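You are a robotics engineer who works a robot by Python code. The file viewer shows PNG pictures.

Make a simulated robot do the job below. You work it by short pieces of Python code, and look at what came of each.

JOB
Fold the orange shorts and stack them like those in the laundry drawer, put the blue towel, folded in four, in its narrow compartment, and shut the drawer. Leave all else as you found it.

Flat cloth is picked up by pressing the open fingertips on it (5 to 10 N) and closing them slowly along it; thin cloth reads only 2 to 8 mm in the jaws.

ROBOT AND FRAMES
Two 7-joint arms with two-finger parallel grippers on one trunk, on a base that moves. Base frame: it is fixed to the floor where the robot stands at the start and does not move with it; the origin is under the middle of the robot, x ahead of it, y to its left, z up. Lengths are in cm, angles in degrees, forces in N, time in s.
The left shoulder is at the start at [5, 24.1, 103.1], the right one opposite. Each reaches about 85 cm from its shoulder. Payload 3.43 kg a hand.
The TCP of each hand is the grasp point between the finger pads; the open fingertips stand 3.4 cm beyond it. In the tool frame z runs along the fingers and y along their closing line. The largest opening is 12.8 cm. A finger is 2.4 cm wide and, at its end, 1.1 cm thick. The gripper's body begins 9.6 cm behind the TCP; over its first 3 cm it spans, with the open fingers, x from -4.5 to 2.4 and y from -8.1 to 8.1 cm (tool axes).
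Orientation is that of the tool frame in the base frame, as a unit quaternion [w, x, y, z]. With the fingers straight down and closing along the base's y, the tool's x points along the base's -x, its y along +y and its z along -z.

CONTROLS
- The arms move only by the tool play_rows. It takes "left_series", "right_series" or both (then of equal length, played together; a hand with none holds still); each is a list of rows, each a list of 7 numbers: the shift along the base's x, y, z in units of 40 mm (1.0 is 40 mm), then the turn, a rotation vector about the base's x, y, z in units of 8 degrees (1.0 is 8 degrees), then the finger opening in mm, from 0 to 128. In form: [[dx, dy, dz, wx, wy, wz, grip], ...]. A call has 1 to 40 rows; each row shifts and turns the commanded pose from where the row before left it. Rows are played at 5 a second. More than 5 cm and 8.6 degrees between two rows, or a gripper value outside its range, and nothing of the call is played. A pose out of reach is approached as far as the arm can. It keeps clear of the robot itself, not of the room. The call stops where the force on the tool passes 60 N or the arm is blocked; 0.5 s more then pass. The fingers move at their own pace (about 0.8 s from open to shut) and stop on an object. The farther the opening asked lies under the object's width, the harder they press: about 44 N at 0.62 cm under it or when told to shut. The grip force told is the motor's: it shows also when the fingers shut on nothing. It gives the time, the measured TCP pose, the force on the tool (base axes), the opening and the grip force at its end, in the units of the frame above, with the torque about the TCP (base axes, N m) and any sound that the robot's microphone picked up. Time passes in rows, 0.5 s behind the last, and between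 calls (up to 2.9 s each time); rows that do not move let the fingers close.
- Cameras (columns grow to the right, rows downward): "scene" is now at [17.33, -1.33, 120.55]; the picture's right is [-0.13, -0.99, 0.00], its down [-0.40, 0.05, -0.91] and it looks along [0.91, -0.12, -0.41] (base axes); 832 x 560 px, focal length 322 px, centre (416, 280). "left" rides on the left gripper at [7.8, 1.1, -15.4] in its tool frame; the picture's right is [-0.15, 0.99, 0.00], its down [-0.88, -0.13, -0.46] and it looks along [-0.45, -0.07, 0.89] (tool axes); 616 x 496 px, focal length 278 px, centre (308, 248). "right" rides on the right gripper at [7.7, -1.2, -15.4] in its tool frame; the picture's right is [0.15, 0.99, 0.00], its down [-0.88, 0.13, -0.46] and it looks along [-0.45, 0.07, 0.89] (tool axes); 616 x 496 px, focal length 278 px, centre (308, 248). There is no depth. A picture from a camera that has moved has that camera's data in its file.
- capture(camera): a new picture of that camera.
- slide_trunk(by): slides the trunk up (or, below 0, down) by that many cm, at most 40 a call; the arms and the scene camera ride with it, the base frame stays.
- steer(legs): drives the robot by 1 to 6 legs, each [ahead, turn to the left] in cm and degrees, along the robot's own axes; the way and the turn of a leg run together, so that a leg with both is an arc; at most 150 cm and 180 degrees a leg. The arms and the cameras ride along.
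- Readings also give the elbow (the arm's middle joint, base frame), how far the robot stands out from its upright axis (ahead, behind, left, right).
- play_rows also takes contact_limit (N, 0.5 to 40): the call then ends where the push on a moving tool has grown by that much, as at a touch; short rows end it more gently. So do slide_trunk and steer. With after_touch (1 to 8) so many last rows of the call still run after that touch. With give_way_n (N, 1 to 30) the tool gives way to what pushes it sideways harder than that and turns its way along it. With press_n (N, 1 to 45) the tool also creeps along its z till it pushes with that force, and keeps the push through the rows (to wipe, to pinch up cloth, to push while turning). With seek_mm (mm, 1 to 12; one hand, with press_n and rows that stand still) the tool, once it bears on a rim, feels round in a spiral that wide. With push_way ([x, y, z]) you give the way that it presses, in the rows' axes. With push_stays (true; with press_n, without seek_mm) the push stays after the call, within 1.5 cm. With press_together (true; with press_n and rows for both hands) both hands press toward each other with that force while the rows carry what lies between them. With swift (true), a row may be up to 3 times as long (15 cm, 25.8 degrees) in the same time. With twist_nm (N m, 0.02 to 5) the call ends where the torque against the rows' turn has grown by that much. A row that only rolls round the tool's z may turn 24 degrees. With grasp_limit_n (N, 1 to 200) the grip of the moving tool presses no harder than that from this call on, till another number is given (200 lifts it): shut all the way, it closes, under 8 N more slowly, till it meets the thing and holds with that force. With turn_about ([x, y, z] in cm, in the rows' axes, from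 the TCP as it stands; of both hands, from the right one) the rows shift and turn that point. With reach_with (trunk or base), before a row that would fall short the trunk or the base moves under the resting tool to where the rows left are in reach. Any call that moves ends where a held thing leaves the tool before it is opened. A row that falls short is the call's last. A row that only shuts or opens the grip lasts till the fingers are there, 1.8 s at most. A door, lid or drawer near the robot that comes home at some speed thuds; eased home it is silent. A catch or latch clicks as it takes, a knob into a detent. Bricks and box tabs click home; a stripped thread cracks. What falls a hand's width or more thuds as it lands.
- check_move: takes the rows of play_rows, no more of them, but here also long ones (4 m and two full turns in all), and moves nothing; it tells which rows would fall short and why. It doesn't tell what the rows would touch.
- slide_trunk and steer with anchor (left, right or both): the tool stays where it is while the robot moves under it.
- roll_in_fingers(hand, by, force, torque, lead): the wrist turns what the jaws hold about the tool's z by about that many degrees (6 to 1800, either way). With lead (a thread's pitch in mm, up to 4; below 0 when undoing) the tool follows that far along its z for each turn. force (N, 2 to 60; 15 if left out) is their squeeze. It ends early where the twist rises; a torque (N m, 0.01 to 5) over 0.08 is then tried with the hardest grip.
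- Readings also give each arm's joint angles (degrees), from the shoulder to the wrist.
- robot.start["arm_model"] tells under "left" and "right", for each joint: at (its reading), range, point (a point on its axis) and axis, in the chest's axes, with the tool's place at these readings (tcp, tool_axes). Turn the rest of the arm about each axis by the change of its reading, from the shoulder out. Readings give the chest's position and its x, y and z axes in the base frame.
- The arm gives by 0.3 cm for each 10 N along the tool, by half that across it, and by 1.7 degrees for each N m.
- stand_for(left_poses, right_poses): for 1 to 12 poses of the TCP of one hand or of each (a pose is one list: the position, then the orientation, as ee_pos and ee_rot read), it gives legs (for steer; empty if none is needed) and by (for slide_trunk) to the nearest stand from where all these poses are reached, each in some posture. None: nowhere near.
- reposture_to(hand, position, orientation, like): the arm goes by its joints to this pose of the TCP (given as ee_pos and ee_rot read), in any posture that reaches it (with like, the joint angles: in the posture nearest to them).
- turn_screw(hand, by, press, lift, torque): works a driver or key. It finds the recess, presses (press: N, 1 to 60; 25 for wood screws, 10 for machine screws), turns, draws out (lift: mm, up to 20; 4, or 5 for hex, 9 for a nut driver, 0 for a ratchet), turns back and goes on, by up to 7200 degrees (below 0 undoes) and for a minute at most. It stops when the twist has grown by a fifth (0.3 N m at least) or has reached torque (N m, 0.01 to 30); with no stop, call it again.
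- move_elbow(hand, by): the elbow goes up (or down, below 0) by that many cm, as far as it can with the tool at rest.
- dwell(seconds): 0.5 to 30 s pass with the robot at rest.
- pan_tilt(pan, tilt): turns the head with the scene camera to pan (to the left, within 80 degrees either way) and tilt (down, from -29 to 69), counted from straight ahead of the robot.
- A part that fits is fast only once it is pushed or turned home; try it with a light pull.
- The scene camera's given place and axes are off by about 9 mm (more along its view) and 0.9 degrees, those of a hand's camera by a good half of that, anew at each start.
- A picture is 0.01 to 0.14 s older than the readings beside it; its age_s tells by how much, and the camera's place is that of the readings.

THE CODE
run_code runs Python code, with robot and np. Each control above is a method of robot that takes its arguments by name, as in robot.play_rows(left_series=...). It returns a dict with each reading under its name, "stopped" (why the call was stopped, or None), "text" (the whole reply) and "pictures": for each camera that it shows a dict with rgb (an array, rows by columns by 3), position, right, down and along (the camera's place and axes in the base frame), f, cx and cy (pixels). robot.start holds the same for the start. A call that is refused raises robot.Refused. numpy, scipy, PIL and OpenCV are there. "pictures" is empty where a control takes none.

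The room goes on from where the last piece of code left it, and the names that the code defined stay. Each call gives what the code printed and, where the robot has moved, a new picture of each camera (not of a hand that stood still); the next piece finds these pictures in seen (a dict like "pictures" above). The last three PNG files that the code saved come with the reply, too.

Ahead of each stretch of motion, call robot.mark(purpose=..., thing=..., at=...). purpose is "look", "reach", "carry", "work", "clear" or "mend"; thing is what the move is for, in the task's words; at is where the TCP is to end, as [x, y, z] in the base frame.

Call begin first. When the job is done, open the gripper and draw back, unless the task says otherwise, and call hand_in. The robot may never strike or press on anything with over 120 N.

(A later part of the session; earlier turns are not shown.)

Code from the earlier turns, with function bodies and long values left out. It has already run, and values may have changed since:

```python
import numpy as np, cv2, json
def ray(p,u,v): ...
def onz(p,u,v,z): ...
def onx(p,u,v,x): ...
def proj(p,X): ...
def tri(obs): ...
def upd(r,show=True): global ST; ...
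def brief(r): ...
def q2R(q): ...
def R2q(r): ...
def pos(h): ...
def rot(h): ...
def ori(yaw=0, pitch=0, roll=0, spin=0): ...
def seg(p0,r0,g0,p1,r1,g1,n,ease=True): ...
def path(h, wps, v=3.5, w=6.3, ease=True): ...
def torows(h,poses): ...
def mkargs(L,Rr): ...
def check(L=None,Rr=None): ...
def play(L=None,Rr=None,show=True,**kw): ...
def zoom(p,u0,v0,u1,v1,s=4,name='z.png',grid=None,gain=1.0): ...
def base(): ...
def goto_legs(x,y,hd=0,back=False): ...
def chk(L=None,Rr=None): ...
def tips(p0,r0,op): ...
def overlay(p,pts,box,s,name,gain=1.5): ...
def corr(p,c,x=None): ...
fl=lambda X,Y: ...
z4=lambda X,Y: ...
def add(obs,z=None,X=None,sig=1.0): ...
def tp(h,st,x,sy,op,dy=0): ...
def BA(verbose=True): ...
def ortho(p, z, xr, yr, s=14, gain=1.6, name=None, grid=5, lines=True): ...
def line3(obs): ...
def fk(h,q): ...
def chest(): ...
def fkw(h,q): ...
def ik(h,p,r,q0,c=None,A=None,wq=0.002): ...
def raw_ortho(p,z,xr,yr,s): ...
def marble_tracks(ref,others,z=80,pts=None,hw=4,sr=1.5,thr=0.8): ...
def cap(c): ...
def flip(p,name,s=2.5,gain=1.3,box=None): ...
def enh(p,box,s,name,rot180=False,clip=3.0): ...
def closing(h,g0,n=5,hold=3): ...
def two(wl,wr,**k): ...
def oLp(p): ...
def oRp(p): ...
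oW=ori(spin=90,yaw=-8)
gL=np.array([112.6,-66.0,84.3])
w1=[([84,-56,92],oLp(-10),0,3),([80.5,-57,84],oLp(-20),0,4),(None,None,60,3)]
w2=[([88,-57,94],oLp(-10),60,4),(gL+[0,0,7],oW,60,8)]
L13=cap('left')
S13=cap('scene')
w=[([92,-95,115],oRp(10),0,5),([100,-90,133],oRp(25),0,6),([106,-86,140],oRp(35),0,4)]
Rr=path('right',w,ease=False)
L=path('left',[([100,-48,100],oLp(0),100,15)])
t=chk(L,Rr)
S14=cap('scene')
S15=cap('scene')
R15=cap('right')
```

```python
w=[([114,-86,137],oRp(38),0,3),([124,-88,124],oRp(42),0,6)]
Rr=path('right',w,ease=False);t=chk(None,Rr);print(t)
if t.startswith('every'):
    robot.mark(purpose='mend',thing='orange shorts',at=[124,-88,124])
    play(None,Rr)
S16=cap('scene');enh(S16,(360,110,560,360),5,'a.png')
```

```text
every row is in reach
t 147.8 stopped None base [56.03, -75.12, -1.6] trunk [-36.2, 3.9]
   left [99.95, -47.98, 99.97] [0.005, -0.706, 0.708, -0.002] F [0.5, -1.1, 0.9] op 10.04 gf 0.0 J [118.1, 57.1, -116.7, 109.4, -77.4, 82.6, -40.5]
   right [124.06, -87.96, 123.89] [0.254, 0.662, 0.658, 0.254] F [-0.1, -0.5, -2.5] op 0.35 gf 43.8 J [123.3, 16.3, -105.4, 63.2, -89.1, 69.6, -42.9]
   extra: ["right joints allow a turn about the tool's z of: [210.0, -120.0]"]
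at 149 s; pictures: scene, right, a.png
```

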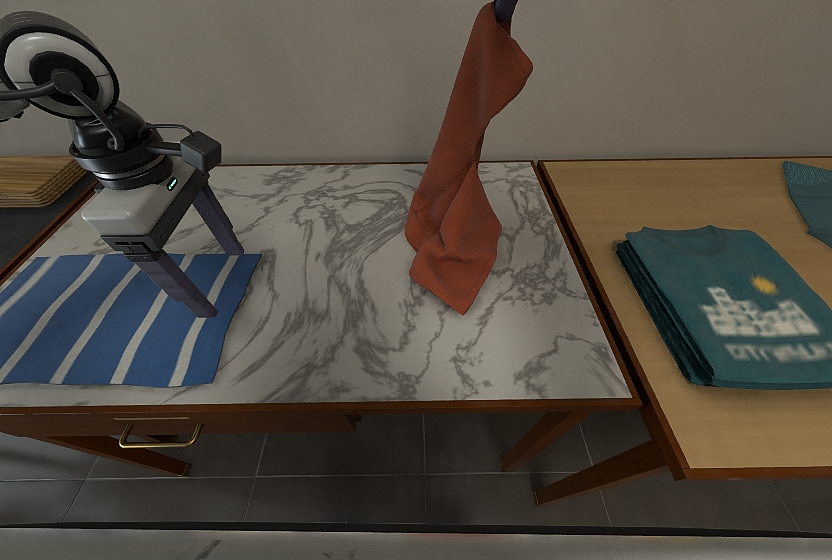

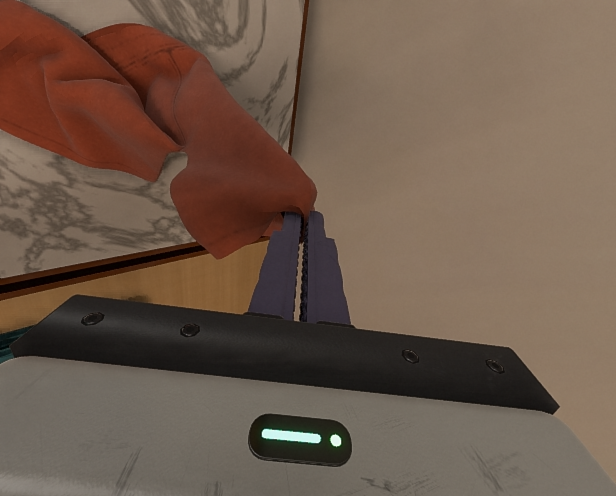

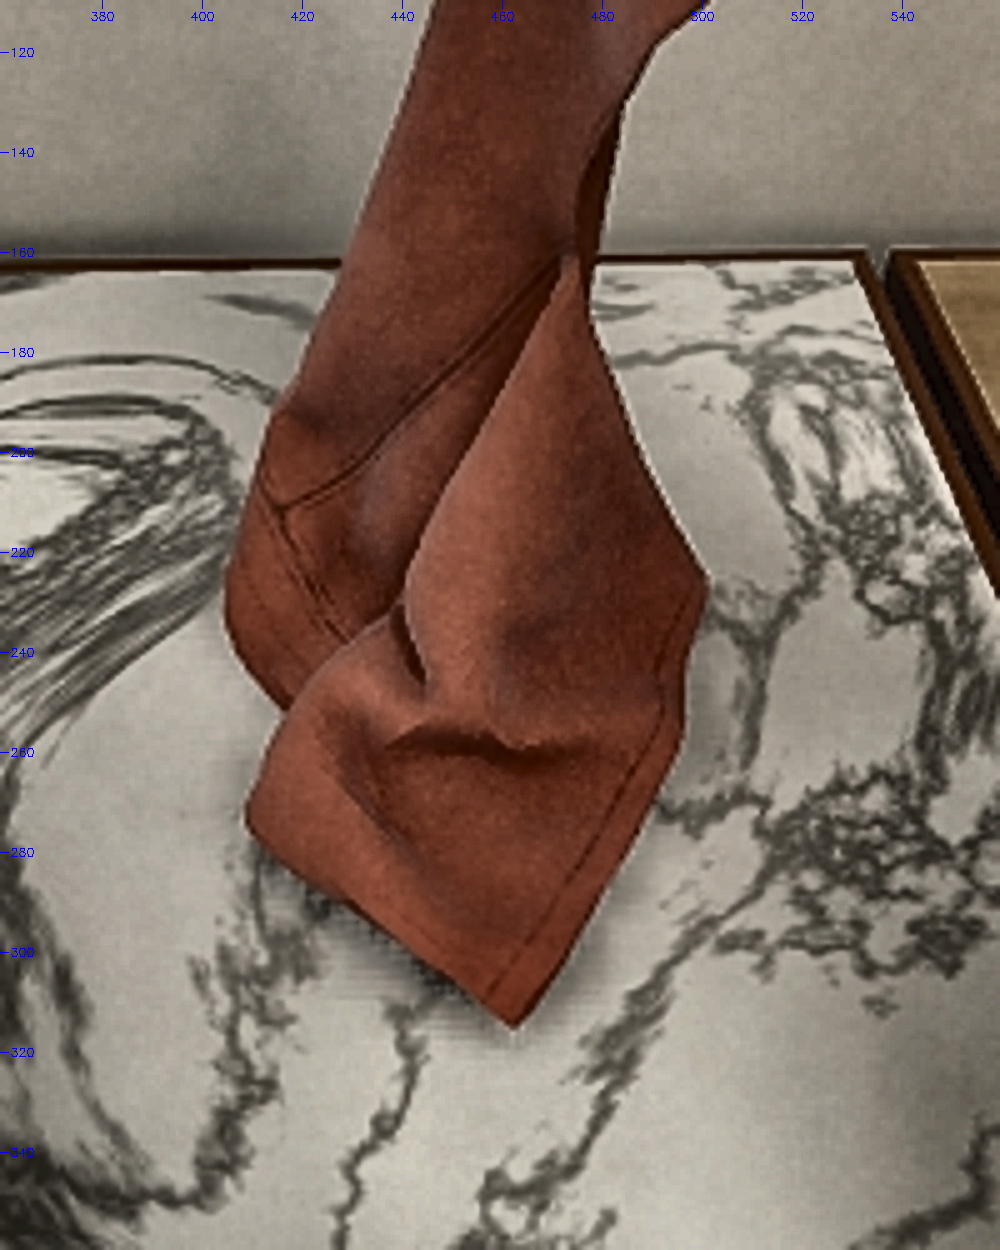

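```python
c=onz(S16,462,315,80.4);print(c,onz(S16,409,274,80.6),onz(S16,495,258,81))
g=np.array([c[0]+1.8,c[1]+0.2,84.2]);o=ori(spin=90)
L=path('left',[(g+[-2,3,6],o,64,10),(g,o,64,4)],ease=False);t=chk(L);print(t)
if t.startswith('every'):
    robot.mark(purpose='reach',thing='orange shorts',at=list(g))
    play(L)
L14=cap('left');zoom(L14,130,40,480,330,4,name='a.png',gain=1.3)
```

```text
[103.92 -84.44  80.4 ] [114.22 -74.38  80.6 ] [117.93 -93.01  81.  ]
every row is in reach
t 152.8 stopped None base [56.03, -75.12, -1.6] trunk [-36.2, 3.9]
   left [105.77, -84.22, 84.15] [0.003, 0.708, -0.706, -0.003] F [0.5, -1.3, 0.7] op 6.44 gf 0.1 J [88.0, -10.7, -113.1, 53.0, -77.0, 71.0, -26.5]
   right [124.07, -87.96, 123.94] [0.254, 0.662, 0.658, 0.254] F [-0.9, 0.3, -3.2] op 0.35 gf 44.1 J [123.3, 16.3, -105.4, 63.1, -89.1, 69.7, -43.0]
   extra: ["left joints allow a turn about the tool's z of: [140.0, -200.0]"]
at 153 s; pictures: scene, left, a.png
```

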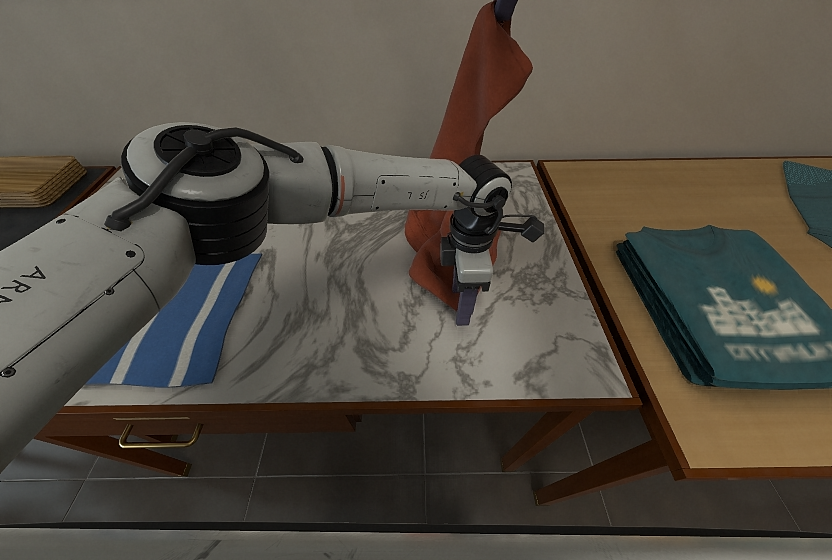

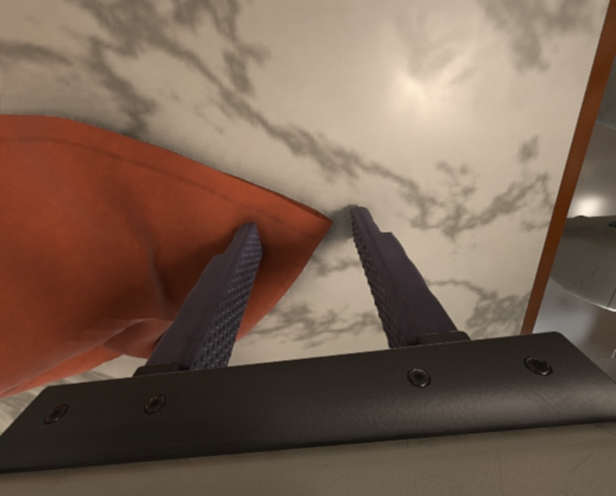

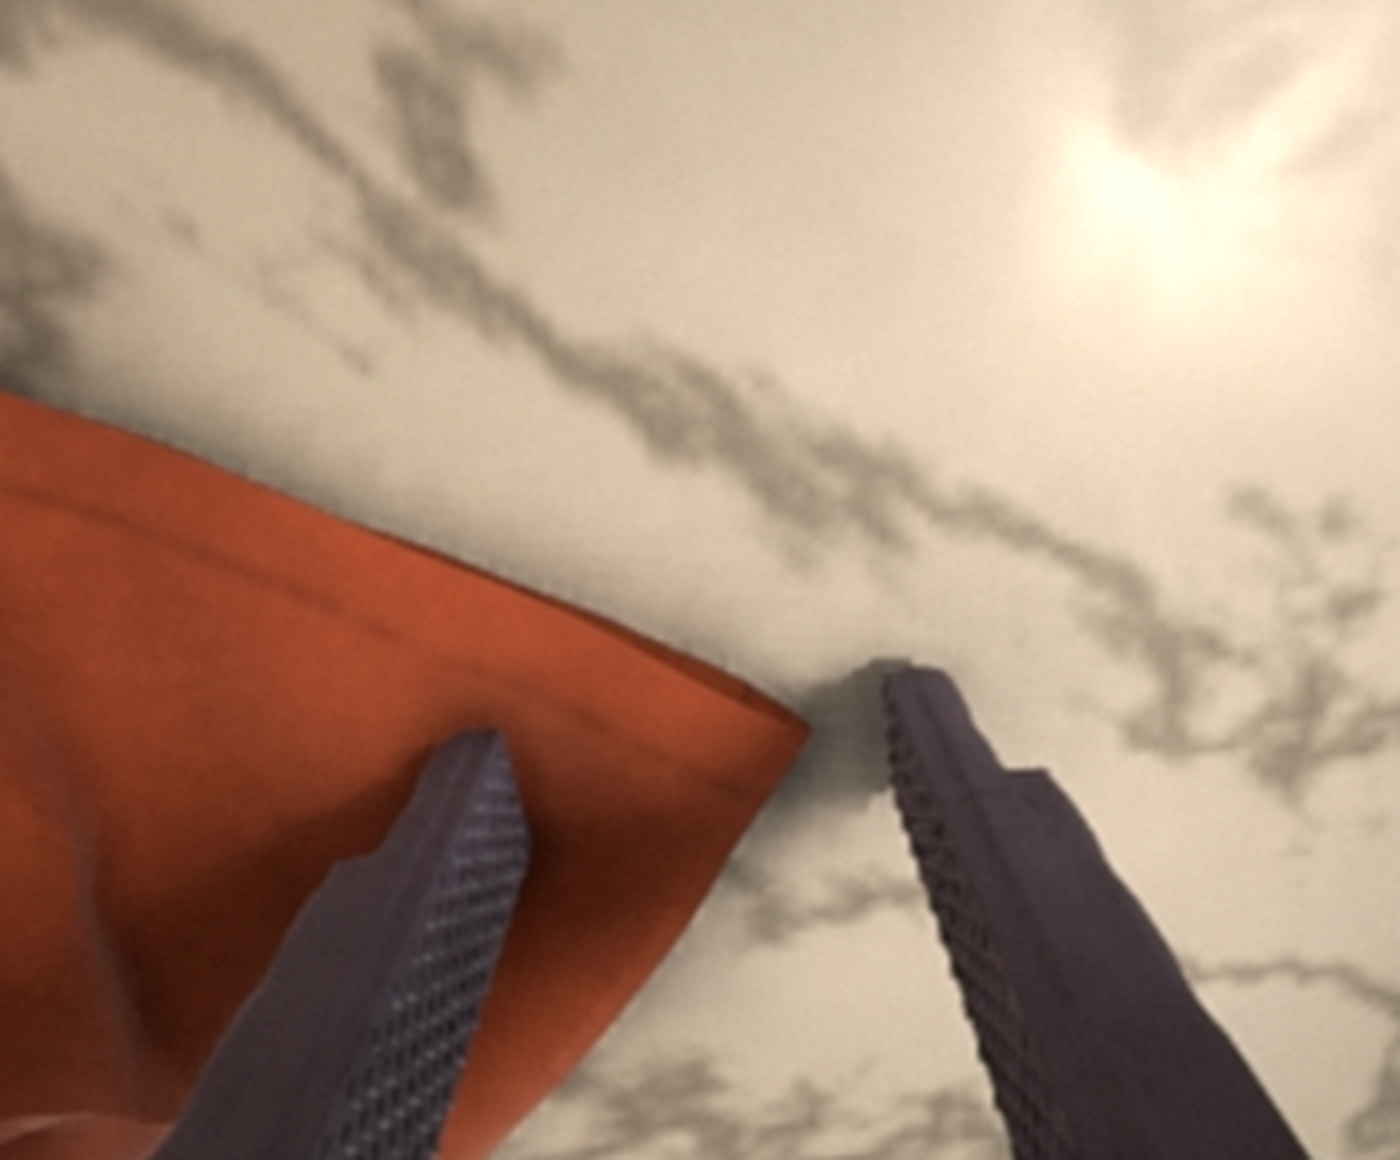

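```python
def pinch(h,g0,f=7,n=4,hold=3,gend=9):
    p,r=pos(h),rot(h)
    ps=[(p,r,g0)]*hold+[(p,r,g0+(gend-g0)*(i+1)/n) for i in range(n)]
    res=play(ps,None,press_n=f) if h=='left' else play(None,ps,press_n=f)
    ps=[(pos(h),rot(h),0)]
    return play(ps,None) if h=='left' else play(None,ps)
robot.mark(purpose='work',thing='orange shorts',at=list(pos('left')))
r=pinch('left',64)
L15=cap('left');zoom(L15,170,100,440,330,4,name='b.png',gain=1.3)
```

```text
t 156.7 stopped None base [56.03, -75.12, -1.6] trunk [-36.2, 3.9]
   left [105.91, -84.27, 83.63] [0.002, 0.71, -0.704, 0.002] F [2.4, -2.3, 8.7] op 0.74 gf 1.8 J [87.4, -10.8, -113.4, 52.7, -77.6, 70.1, -26.2]
   right [124.03, -87.97, 123.96] [0.254, 0.662, 0.658, 0.254] F [-1.5, 0.4, -3.1] op 0.35 gf 43.7 J [123.3, 16.3, -105.4, 63.1, -89.1, 69.7, -43.0]
   extra: ["left joints allow a turn about the tool's z of: [140.0, -200.0]"]
t 158.0 stopped None base [56.03, -75.12, -1.6] trunk [-36.2, 3.9]
   left [105.88, -84.26, 83.63] [0.002, 0.711, -0.703, 0.002] F [1.7, -1.2, 7.8] op 0.36 gf 44.3 J [87.4, -10.7, -113.3, 52.9, -77.6, 70.0, -26.1]
   right [124.02, -87.96, 123.97] [0.254, 0.662, 0.658, 0.254] F [-0.9, -0.1, -2.9] op 0.35 gf 44.3 J [123.3, 16.3, -105.4, 63.1, -89.1, 69.7, -43.0]
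   extra: ["left joints allow a turn about the tool's z of: [140.0, -200.0]"]
at 158 s; pictures: scene, left, b.png
```

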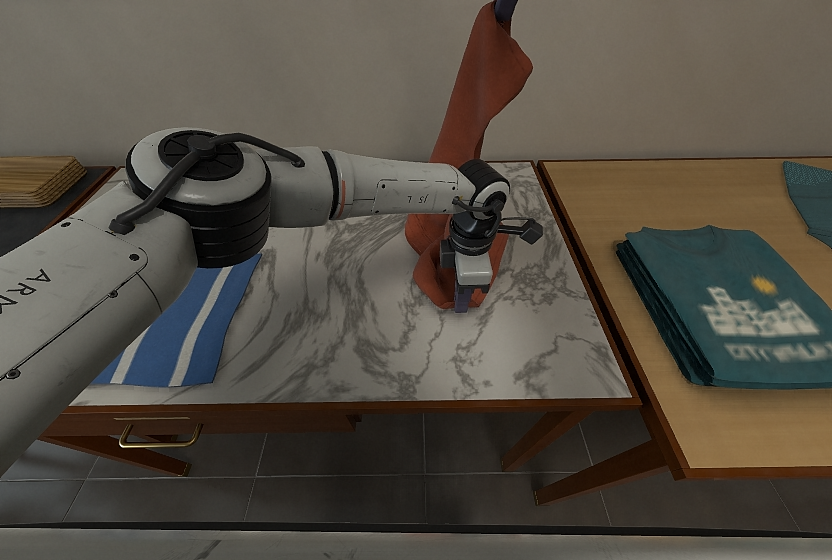

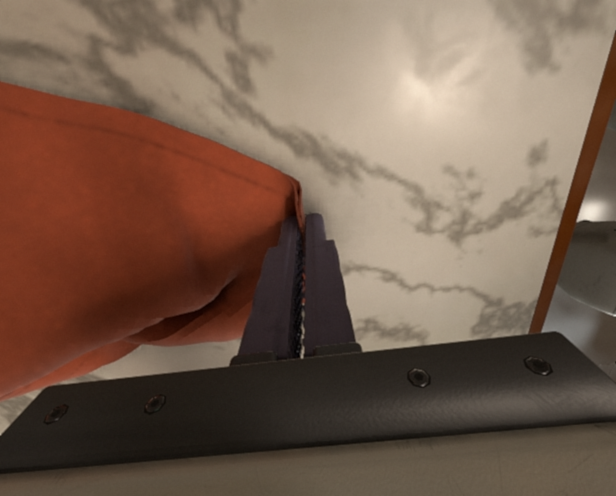

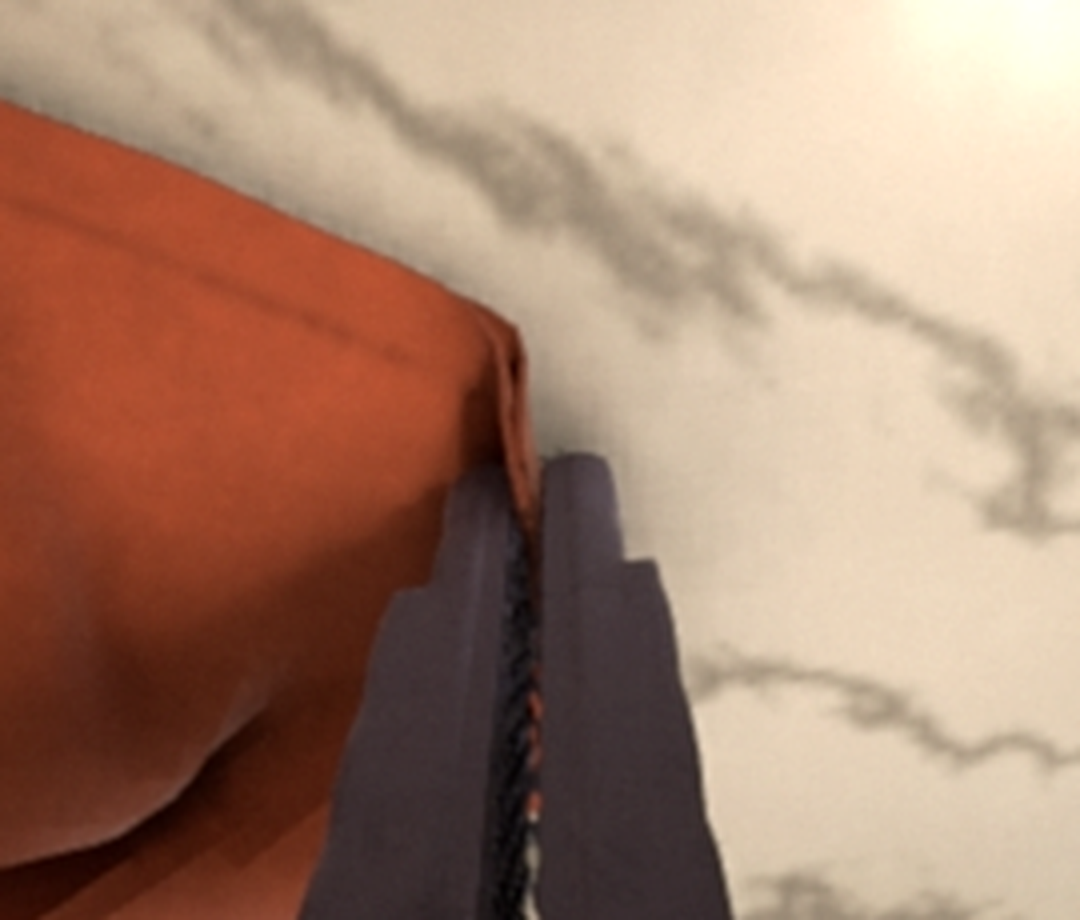

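```python
L=path('left',[([104,-76,91],oLp(0),0,3),([107,-58,108],oLp(15),0,7),([121,-54,135],oLp(42),0,9)],ease=False)
Rr=path('right',[([124,-90,125],oRp(42),0,3),([122,-97,131],oRp(42),0,7),([121,-98,135],oRp(42),0,9)],ease=False)
t=chk(L,Rr);print(t)
if t.startswith('every'):
    robot.mark(purpose='mend',thing='orange shorts',at=[121,-54,135])
    play(L,Rr)
S17=cap('scene');zoom(S17,250,0,620,330,4,name='a.png',grid=20,gain=1.8)
```

```text
every row is in reach
t 162.3 stopped None base [56.02, -75.12, -1.6] trunk [-36.2, 3.9]
   left [120.93, -54.07, 134.63] [0.253, -0.66, 0.662, -0.249] F [-0.8, -0.9, -0.1] op 0.35 gf 44.5 J [132.9, 26.9, -101.5, 59.5, -84.4, 81.8, -57.1]
   right [121.03, -98.0, 134.94] [0.254, 0.658, 0.661, 0.256] F [-1.3, 1.7, -3.0] op 0.35 gf 43.9 J [131.5, 24.2, -100.3, 55.4, -83.5, 80.3, -60.6]
   extra: ["left joints allow a turn about the tool's z of: [110.0, -230.0]", "right joints allow a turn about the tool's z of: [230.0, -110.0]"]
at 163 s; pictures: scene, right, left, a.png
```

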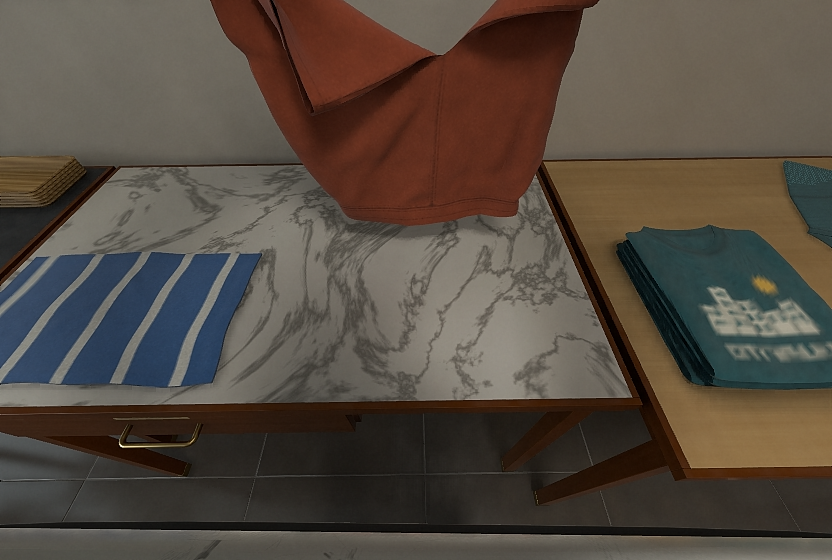

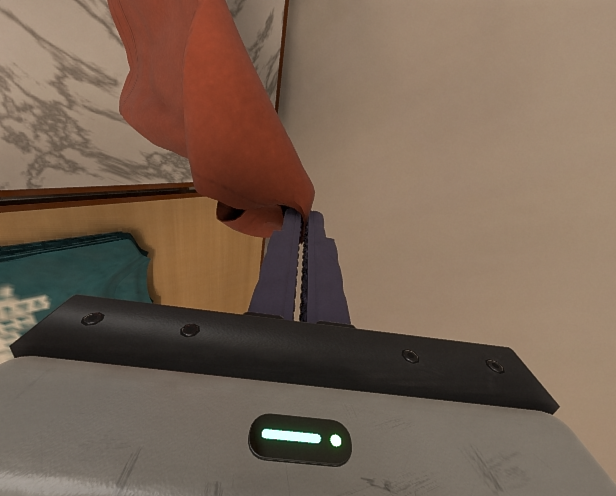

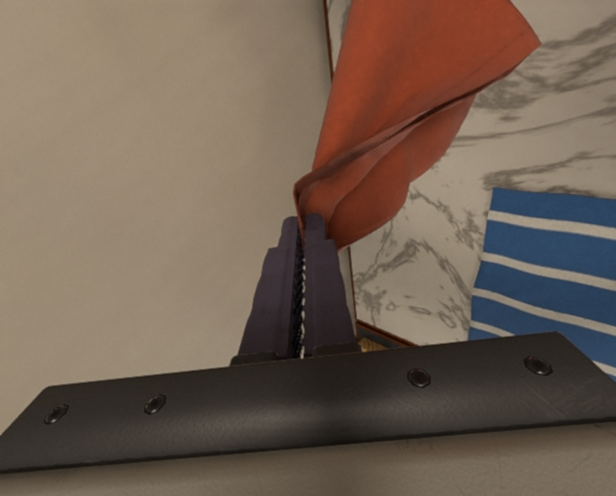

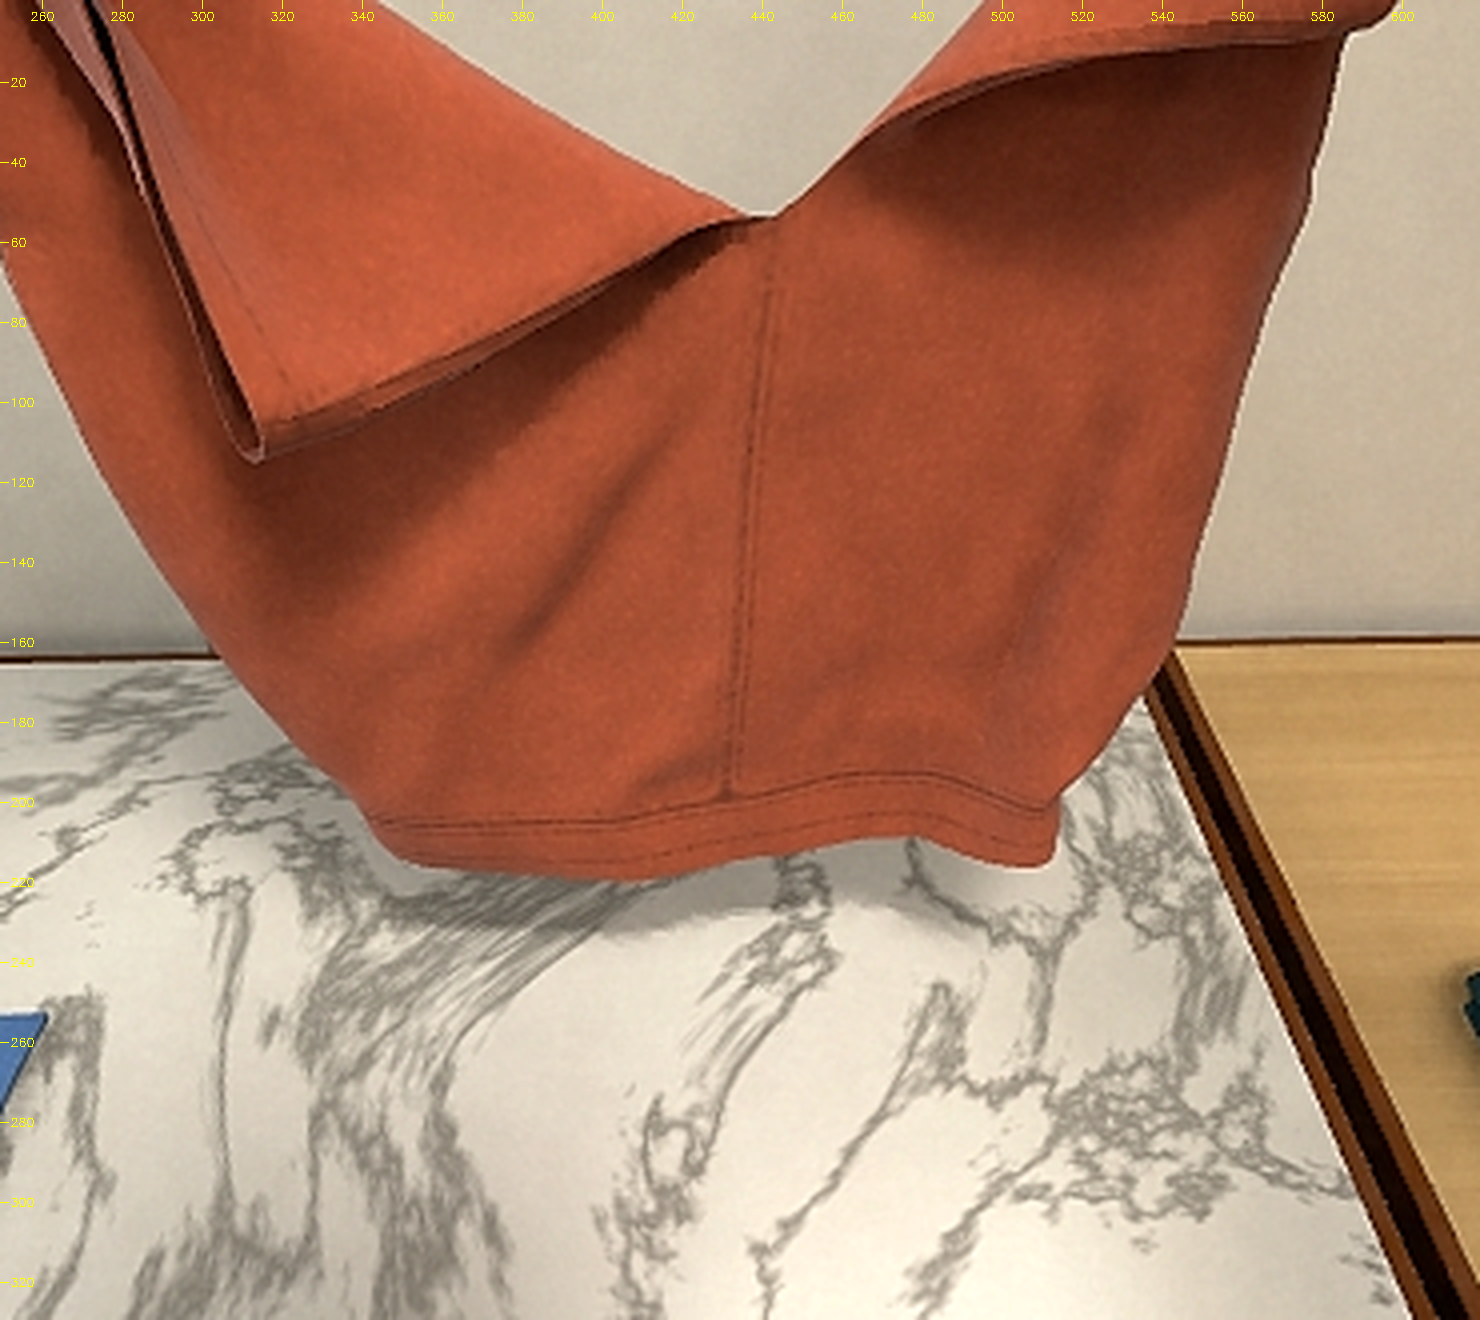

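```python
W=[([120,130],40,2,-1.5),([107,122],28,6,1),([97,111],16,6,1.5),([96,98],10,5,1),([97,87],5,4,0)]
L,Rr=two([([x,-54+d,z],oLp(p),0,n) for (x,z),p,n,d in W],[([x,-98+d,z],oRp(p),0,n) for (x,z),p,n,d in W],ease=False)
t=chk(L,Rr);print(t)
if t.startswith('every'):
    robot.mark(purpose='work',thing='orange shorts',at=[97,-54,87])
    play(L,Rr)
S18=cap('scene');zoom(S18,250,190,620,450,4,name='a.png',grid=20,gain=1.8)
```

```text
every row is in reach
t 172.1 stopped None base [56.03, -75.12, -1.6] trunk [-36.2, 3.9]
   left [96.94, -53.96, 87.14] [-0.031, 0.707, -0.706, 0.033] F [0.2, -0.7, 0.6] op 0.35 gf 44.5 J [104.7, 49.6, -124.3, 119.2, -98.2, 63.5, -18.9]
   right [96.92, -98.01, 87.11] [0.03, 0.706, 0.707, 0.03] F [0.4, -1.6, -0.8] op 0.35 gf 43.7 J [105.1, 47.2, -124.9, 116.5, -96.1, 62.3, -22.8]
   extra: ["left joints allow a turn about the tool's z of: [150.0, -190.0]", "right joints allow a turn about the tool's z of: [190.0, -150.0]"]
at 172 s; pictures: scene, right, left, a.png
```

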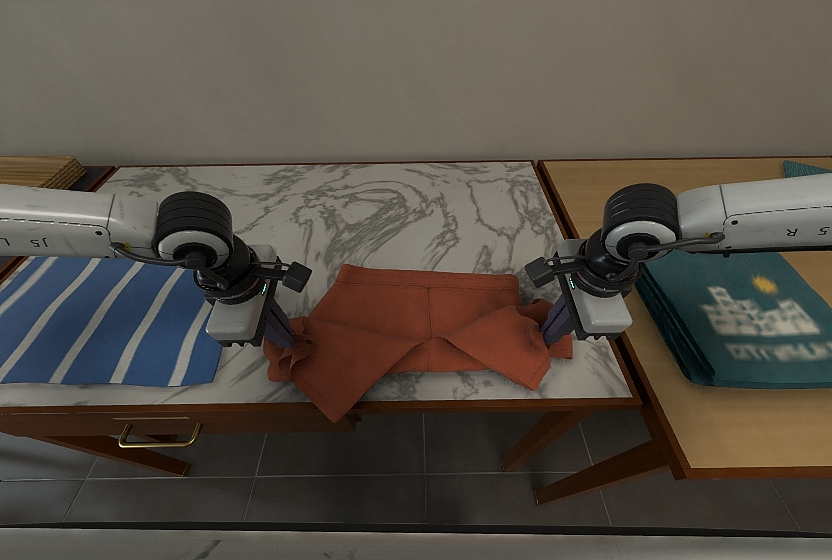

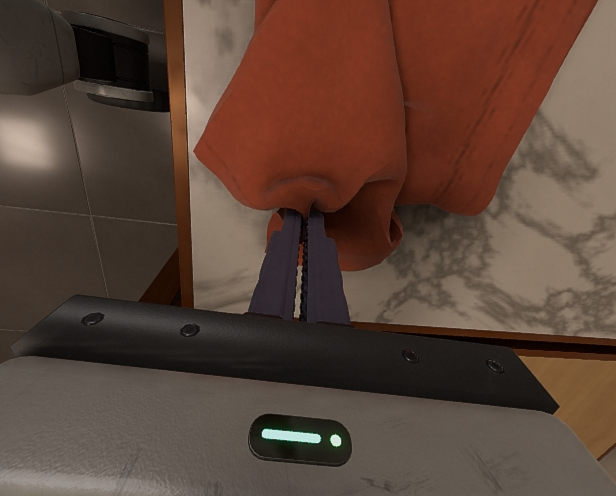

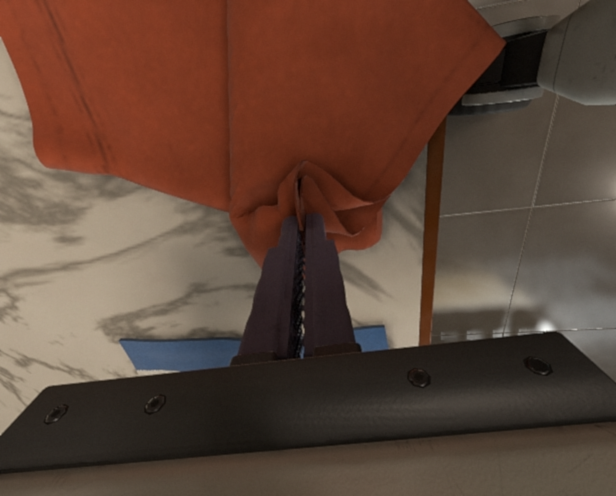

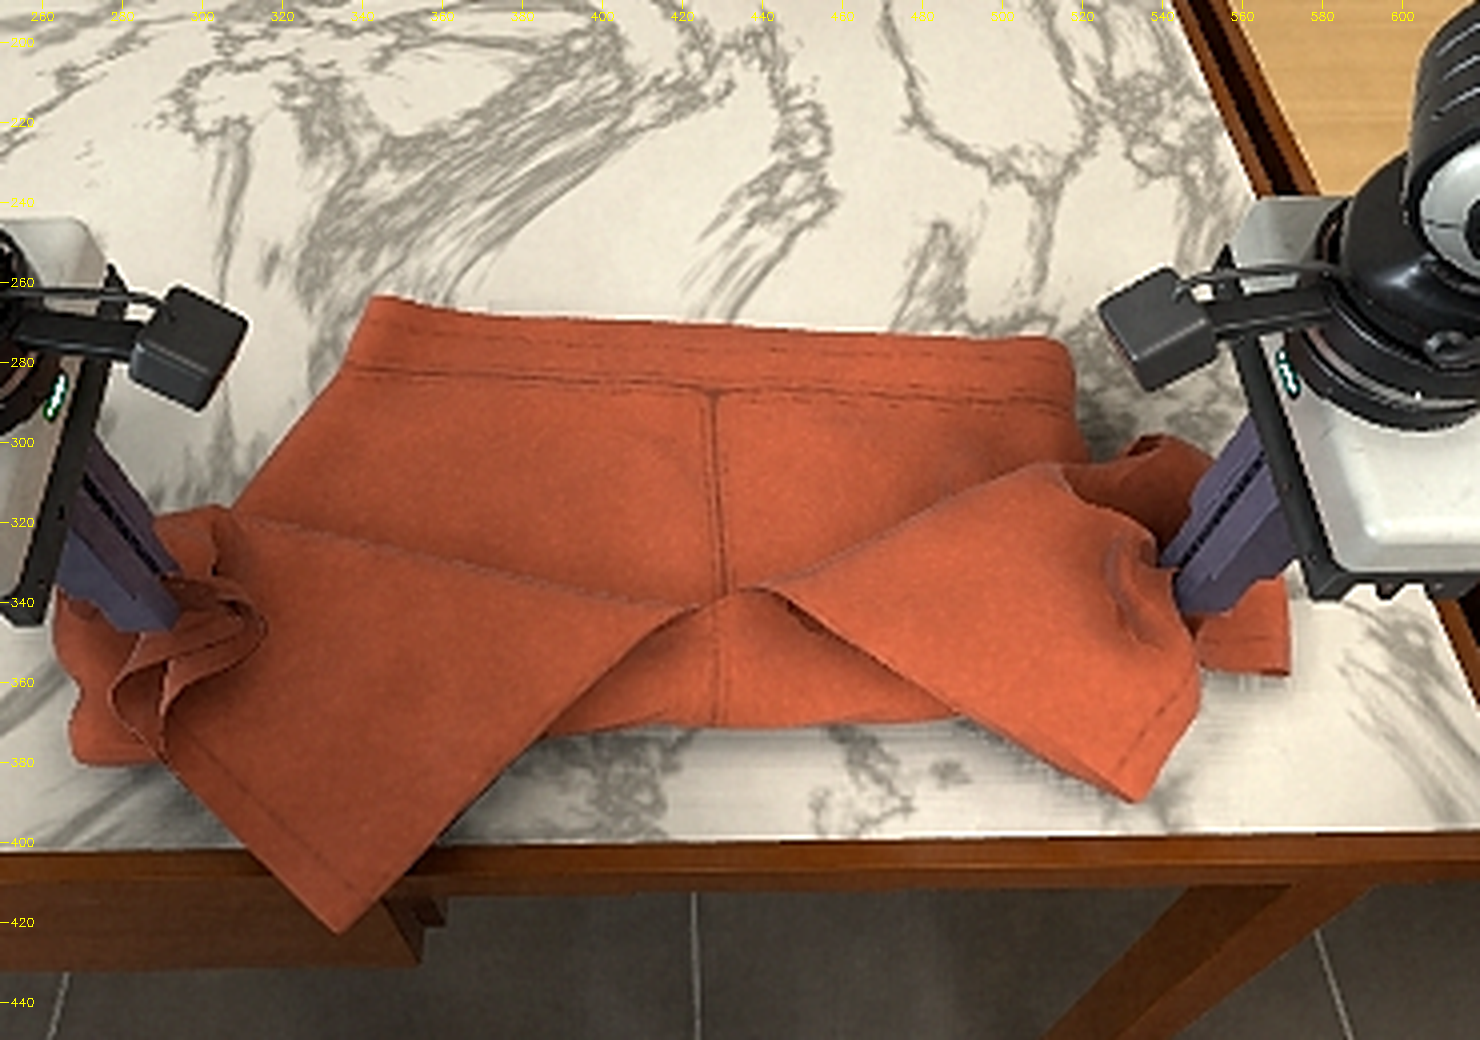

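```python
R18=cap('right');L18=cap('left')
cl_,e1=tri([(S18,343,263),(L18,43,164)]);cr_,e2=tri([(S18,515,275),(R18,482,212)]);print(cl_,e1,cr_,e2)
print(onz(S18,335,283,81),onz(S18,518,292,81),onz(S18,427,287,80.5),onz(S18,427,270.5,80.5))
gL=np.array([cl_[0]-1.5,cl_[1]-1.6,84.3]);gR=np.array([cr_[0]-1.3,cr_[1]+1.6,84.3]);oWL=ori(spin=90,yaw=-6);oWR=ori(spin=-90,yaw=-2)
w1=[(None,None,40,3)]
L=path('left',w1+[(pos('left')+[2,0,9],oLp(3),50,4),(gL+[0,0,6],oWL,64,6)],ease=False)
Rr=path('right',w1+[(pos('right')+[2,0,9],oRp(3),50,4),(gR+[0,0,6],oWR,64,6)],ease=False)
t=chk(L,Rr);print(gL,gR,t)
if t.startswith('every'):
    robot.mark(purpose='reach',thing='orange shorts',at=list(gL))
    play(L,Rr)
L19=cap('left');R19=cap('right')
overlay(L19,tips(gL-[0,0,.5],oWL,6.4),(150,60,470,320),4,'a.png',1.3);overlay(R19,tips(gR-[0,0,.5],oWR,6.4),(150,60,470,320),4,'b.png',1.3)
```

```text
[116.36 -60.55  81.82] [[0.3, 0.4], [-1.1, 0.9]] [112.23 -95.92  81.84] [[-0.0, 0.0], [0.1, 0.0]]
[111.75 -59.3   81.  ] [108.56 -95.93  81.  ] [110.64 -78.03  80.5 ] [115.06 -78.19  80.5 ]
[114.86 -62.15  84.3 ] [110.93 -94.32  84.3 ] every row is in reach
t 176.1 stopped None base [56.03, -75.12, -1.6] trunk [-36.2, 3.9]
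   left [114.86, -62.16, 90.2] [0.001, -0.67, 0.743, 0.001] F [0.3, -2.6, 0.0] op 6.35 gf 0.0 J [95.0, 17.8, -111.5, 60.9, -75.9, 75.2, -54.2]
   right [110.96, -94.38, 90.18] [0.001, 0.721, 0.693, -0.002] F [1.0, -0.1, -0.7] op 6.35 gf 0.1 J [98.1, 26.3, -114.1, 73.9, -76.9, 72.8, -45.2]
   extra: ["left joints allow a turn about the tool's z of: [110.0, -230.0]", "right joints allow a turn about the tool's z of: [220.0, -120.0]"]
at 176 s; pictures: scene, right, left, a.png, b.png
```

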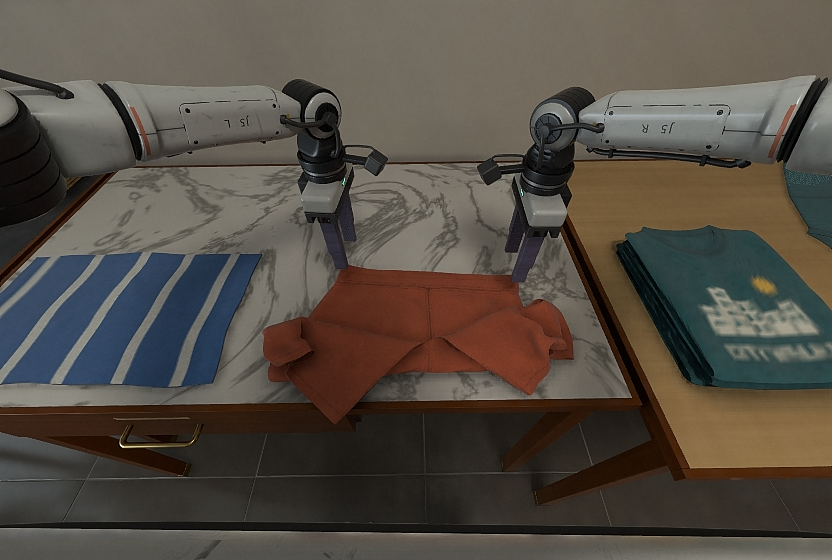

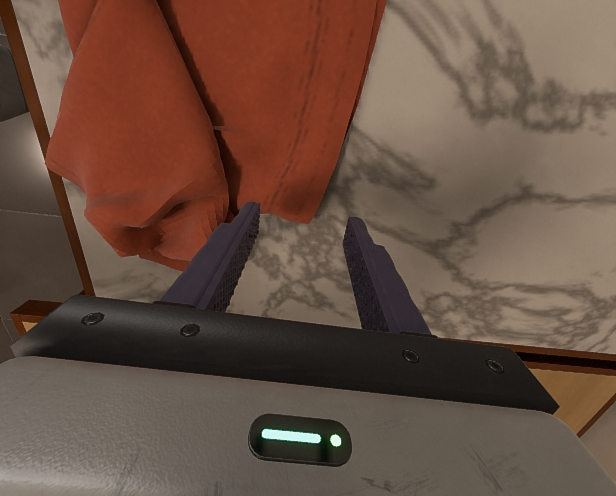

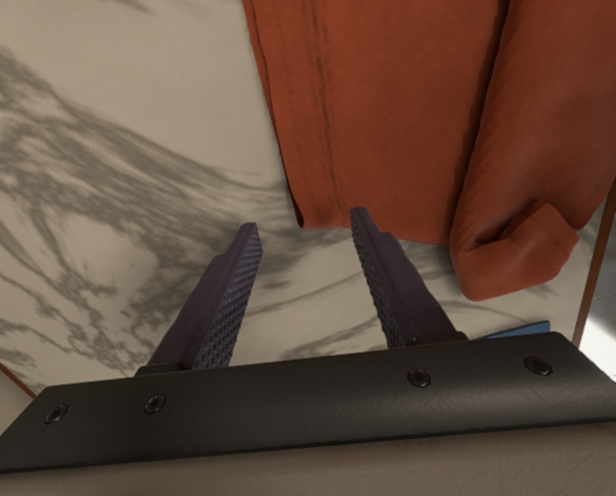

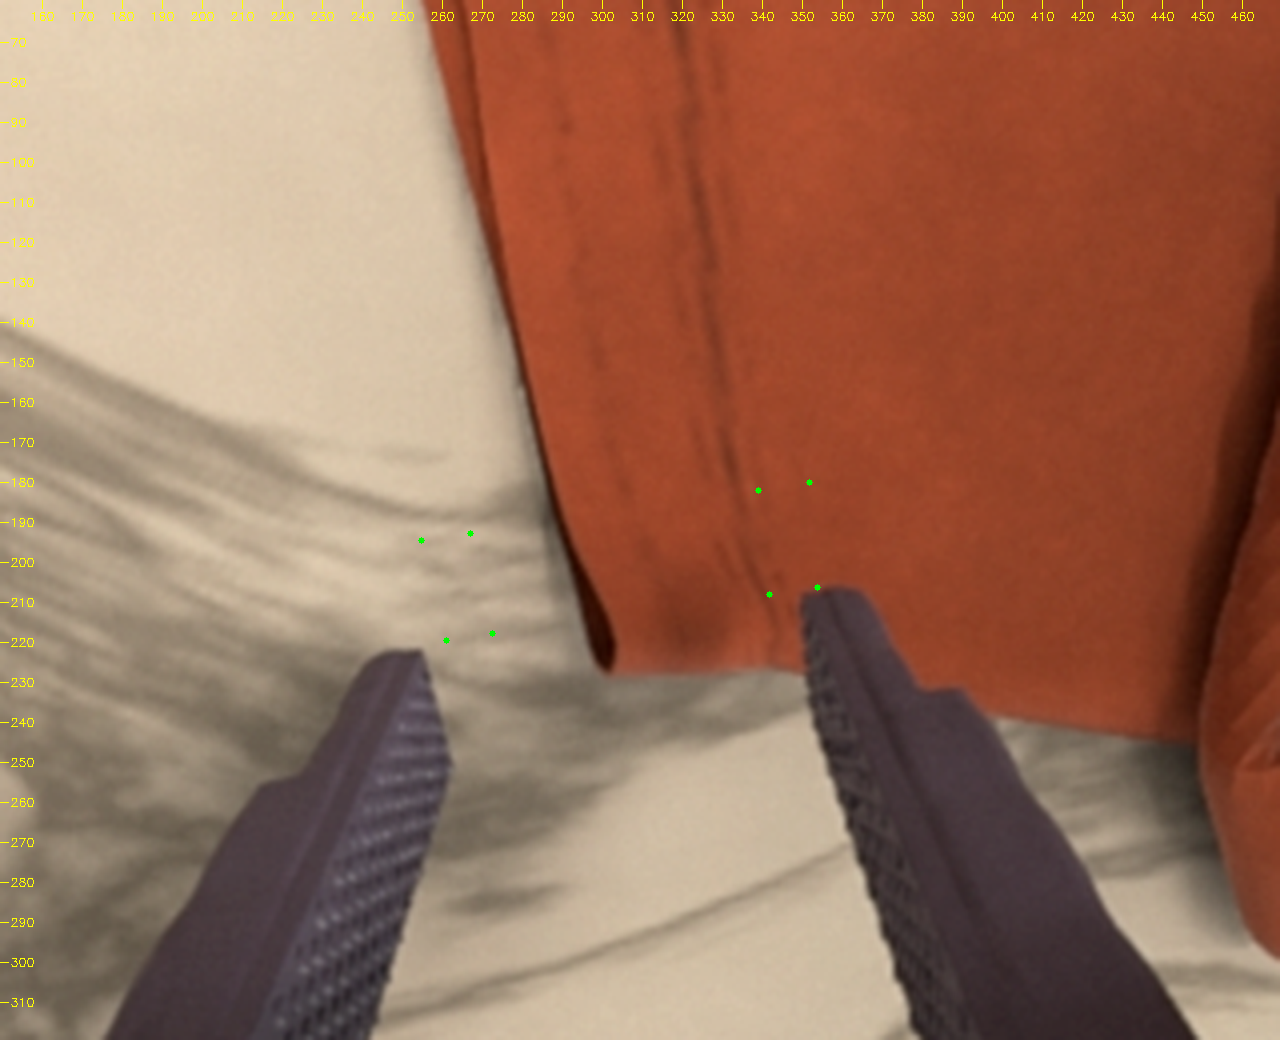

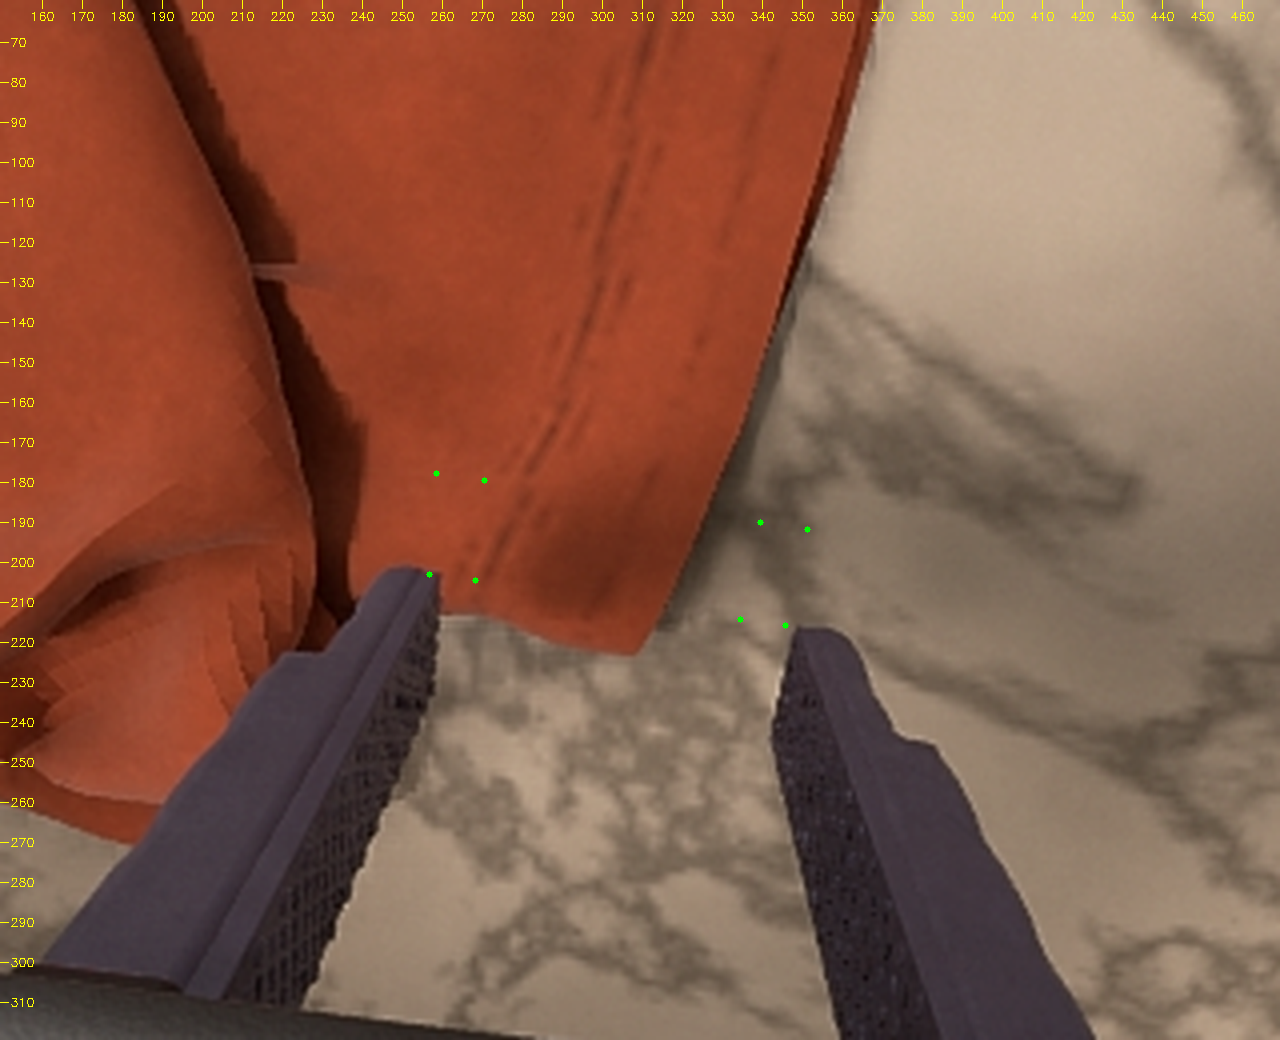

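```python
gR2=gR+[0,0,0]
play(path('left',[(gL,oWL,64,4)]),path('right',[(gR2,oWR,64,4)]))
def pinch2(g0,f=7,n=4,hold=3,gend=9):
    def ps(h): 
        p,r=pos(h),rot(h);return [(p,r,g0)]*hold+[(p,r,g0+(gend-g0)*(i+1)/n) for i in range(n)]
    play(ps('left'),ps('right'),press_n=f)
    return play([(pos('left'),rot('left'),0)],[(pos('right'),rot('right'),0)])
robot.mark(purpose='work',thing='orange shorts',at=list(gL))
try: pinch2(64)
except robot.Refused as e: print('refused',e)
L20=cap('left');R20=cap('right')
zoom(L20,190,90,430,320,4,name='a.png',gain=1.3);zoom(R20,190,90,430,320,4,name='b.png',gain=1.3)
```

```text
t 177.8 stopped None base [56.03, -75.12, -1.6] trunk [-36.2, 3.9]
   left [114.84, -62.11, 84.38] [0.001, -0.667, 0.745, 0.001] F [0.4, -1.1, -0.1] op 6.35 gf 0.1 J [89.8, 15.8, -114.6, 57.3, -76.5, 69.5, -55.9]
   right [110.94, -94.27, 84.29] [0.0, 0.719, 0.695, 0.001] F [-0.4, -0.3, -0.8] op 6.35 gf 0.0 J [92.8, 24.4, -117.2, 71.0, -78.3, 66.2, -46.0]
   extra: ["left joints allow a turn about the tool's z of: [110.0, -230.0]", "right joints allow a turn about the tool's z of: [220.0, -120.0]"]
t 186.2 stopped stopped in row 7 (left hand): the held thing left the tool; the commanded pose is now the measured one base [56.03, -75.12, -1.6] trunk [-36.2, 4.0]
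   left [114.87, -62.19, 83.75] [-0.001, -0.667, 0.745, -0.003] F [0.4, -1.3, 0.8] op 0.75 gf 2.6 J [88.9, 15.7, -114.3, 56.6, -76.6, 68.8, -56.3]
   right [111.01, -94.16, 83.76] [-0.001, 0.719, 0.695, 0.003] F [0.0, -0.3, 1.3] op 1.16 gf 21.8 J [92.0, 24.1, -117.0, 70.3, -78.6, 65.9, -46.1]
   extra: ["left joints allow a turn about the tool's z of: [110.0, -230.0]", "right joints allow a turn about the tool's z of: [220.0, -120.0]", 'stopped in row 7 (left hand): the held thing left the tool; the commanded pose is now the measured one']
t 187.8 stopped None base [56.03, -75.12, -1.6] trunk [-36.2, 4.0]
   left [114.87, -62.16, 83.74] [-0.001, -0.666, 0.746, -0.004] F [0.9, -2.0, 1.3] op 0.42 gf 43.7 J [88.9, 15.9, -114.2, 56.7, -76.6, 68.7, -56.5]
   right [110.98, -94.18, 83.83] [-0.001, 0.719, 0.695, 0.005] F [0.4, 0.0, 5.0] op 0.85 gf 43.7 J [92.0, 24.4, -116.9, 70.6, -78.7, 65.6, -46.0]
   extra: ["left joints allow a turn about the tool's z of: [110.0, -230.0]", "right joints allow a turn about the tool's z of: [220.0, -120.0]"]
at 188 s; pictures: scene, right, left, a.png, b.png
```

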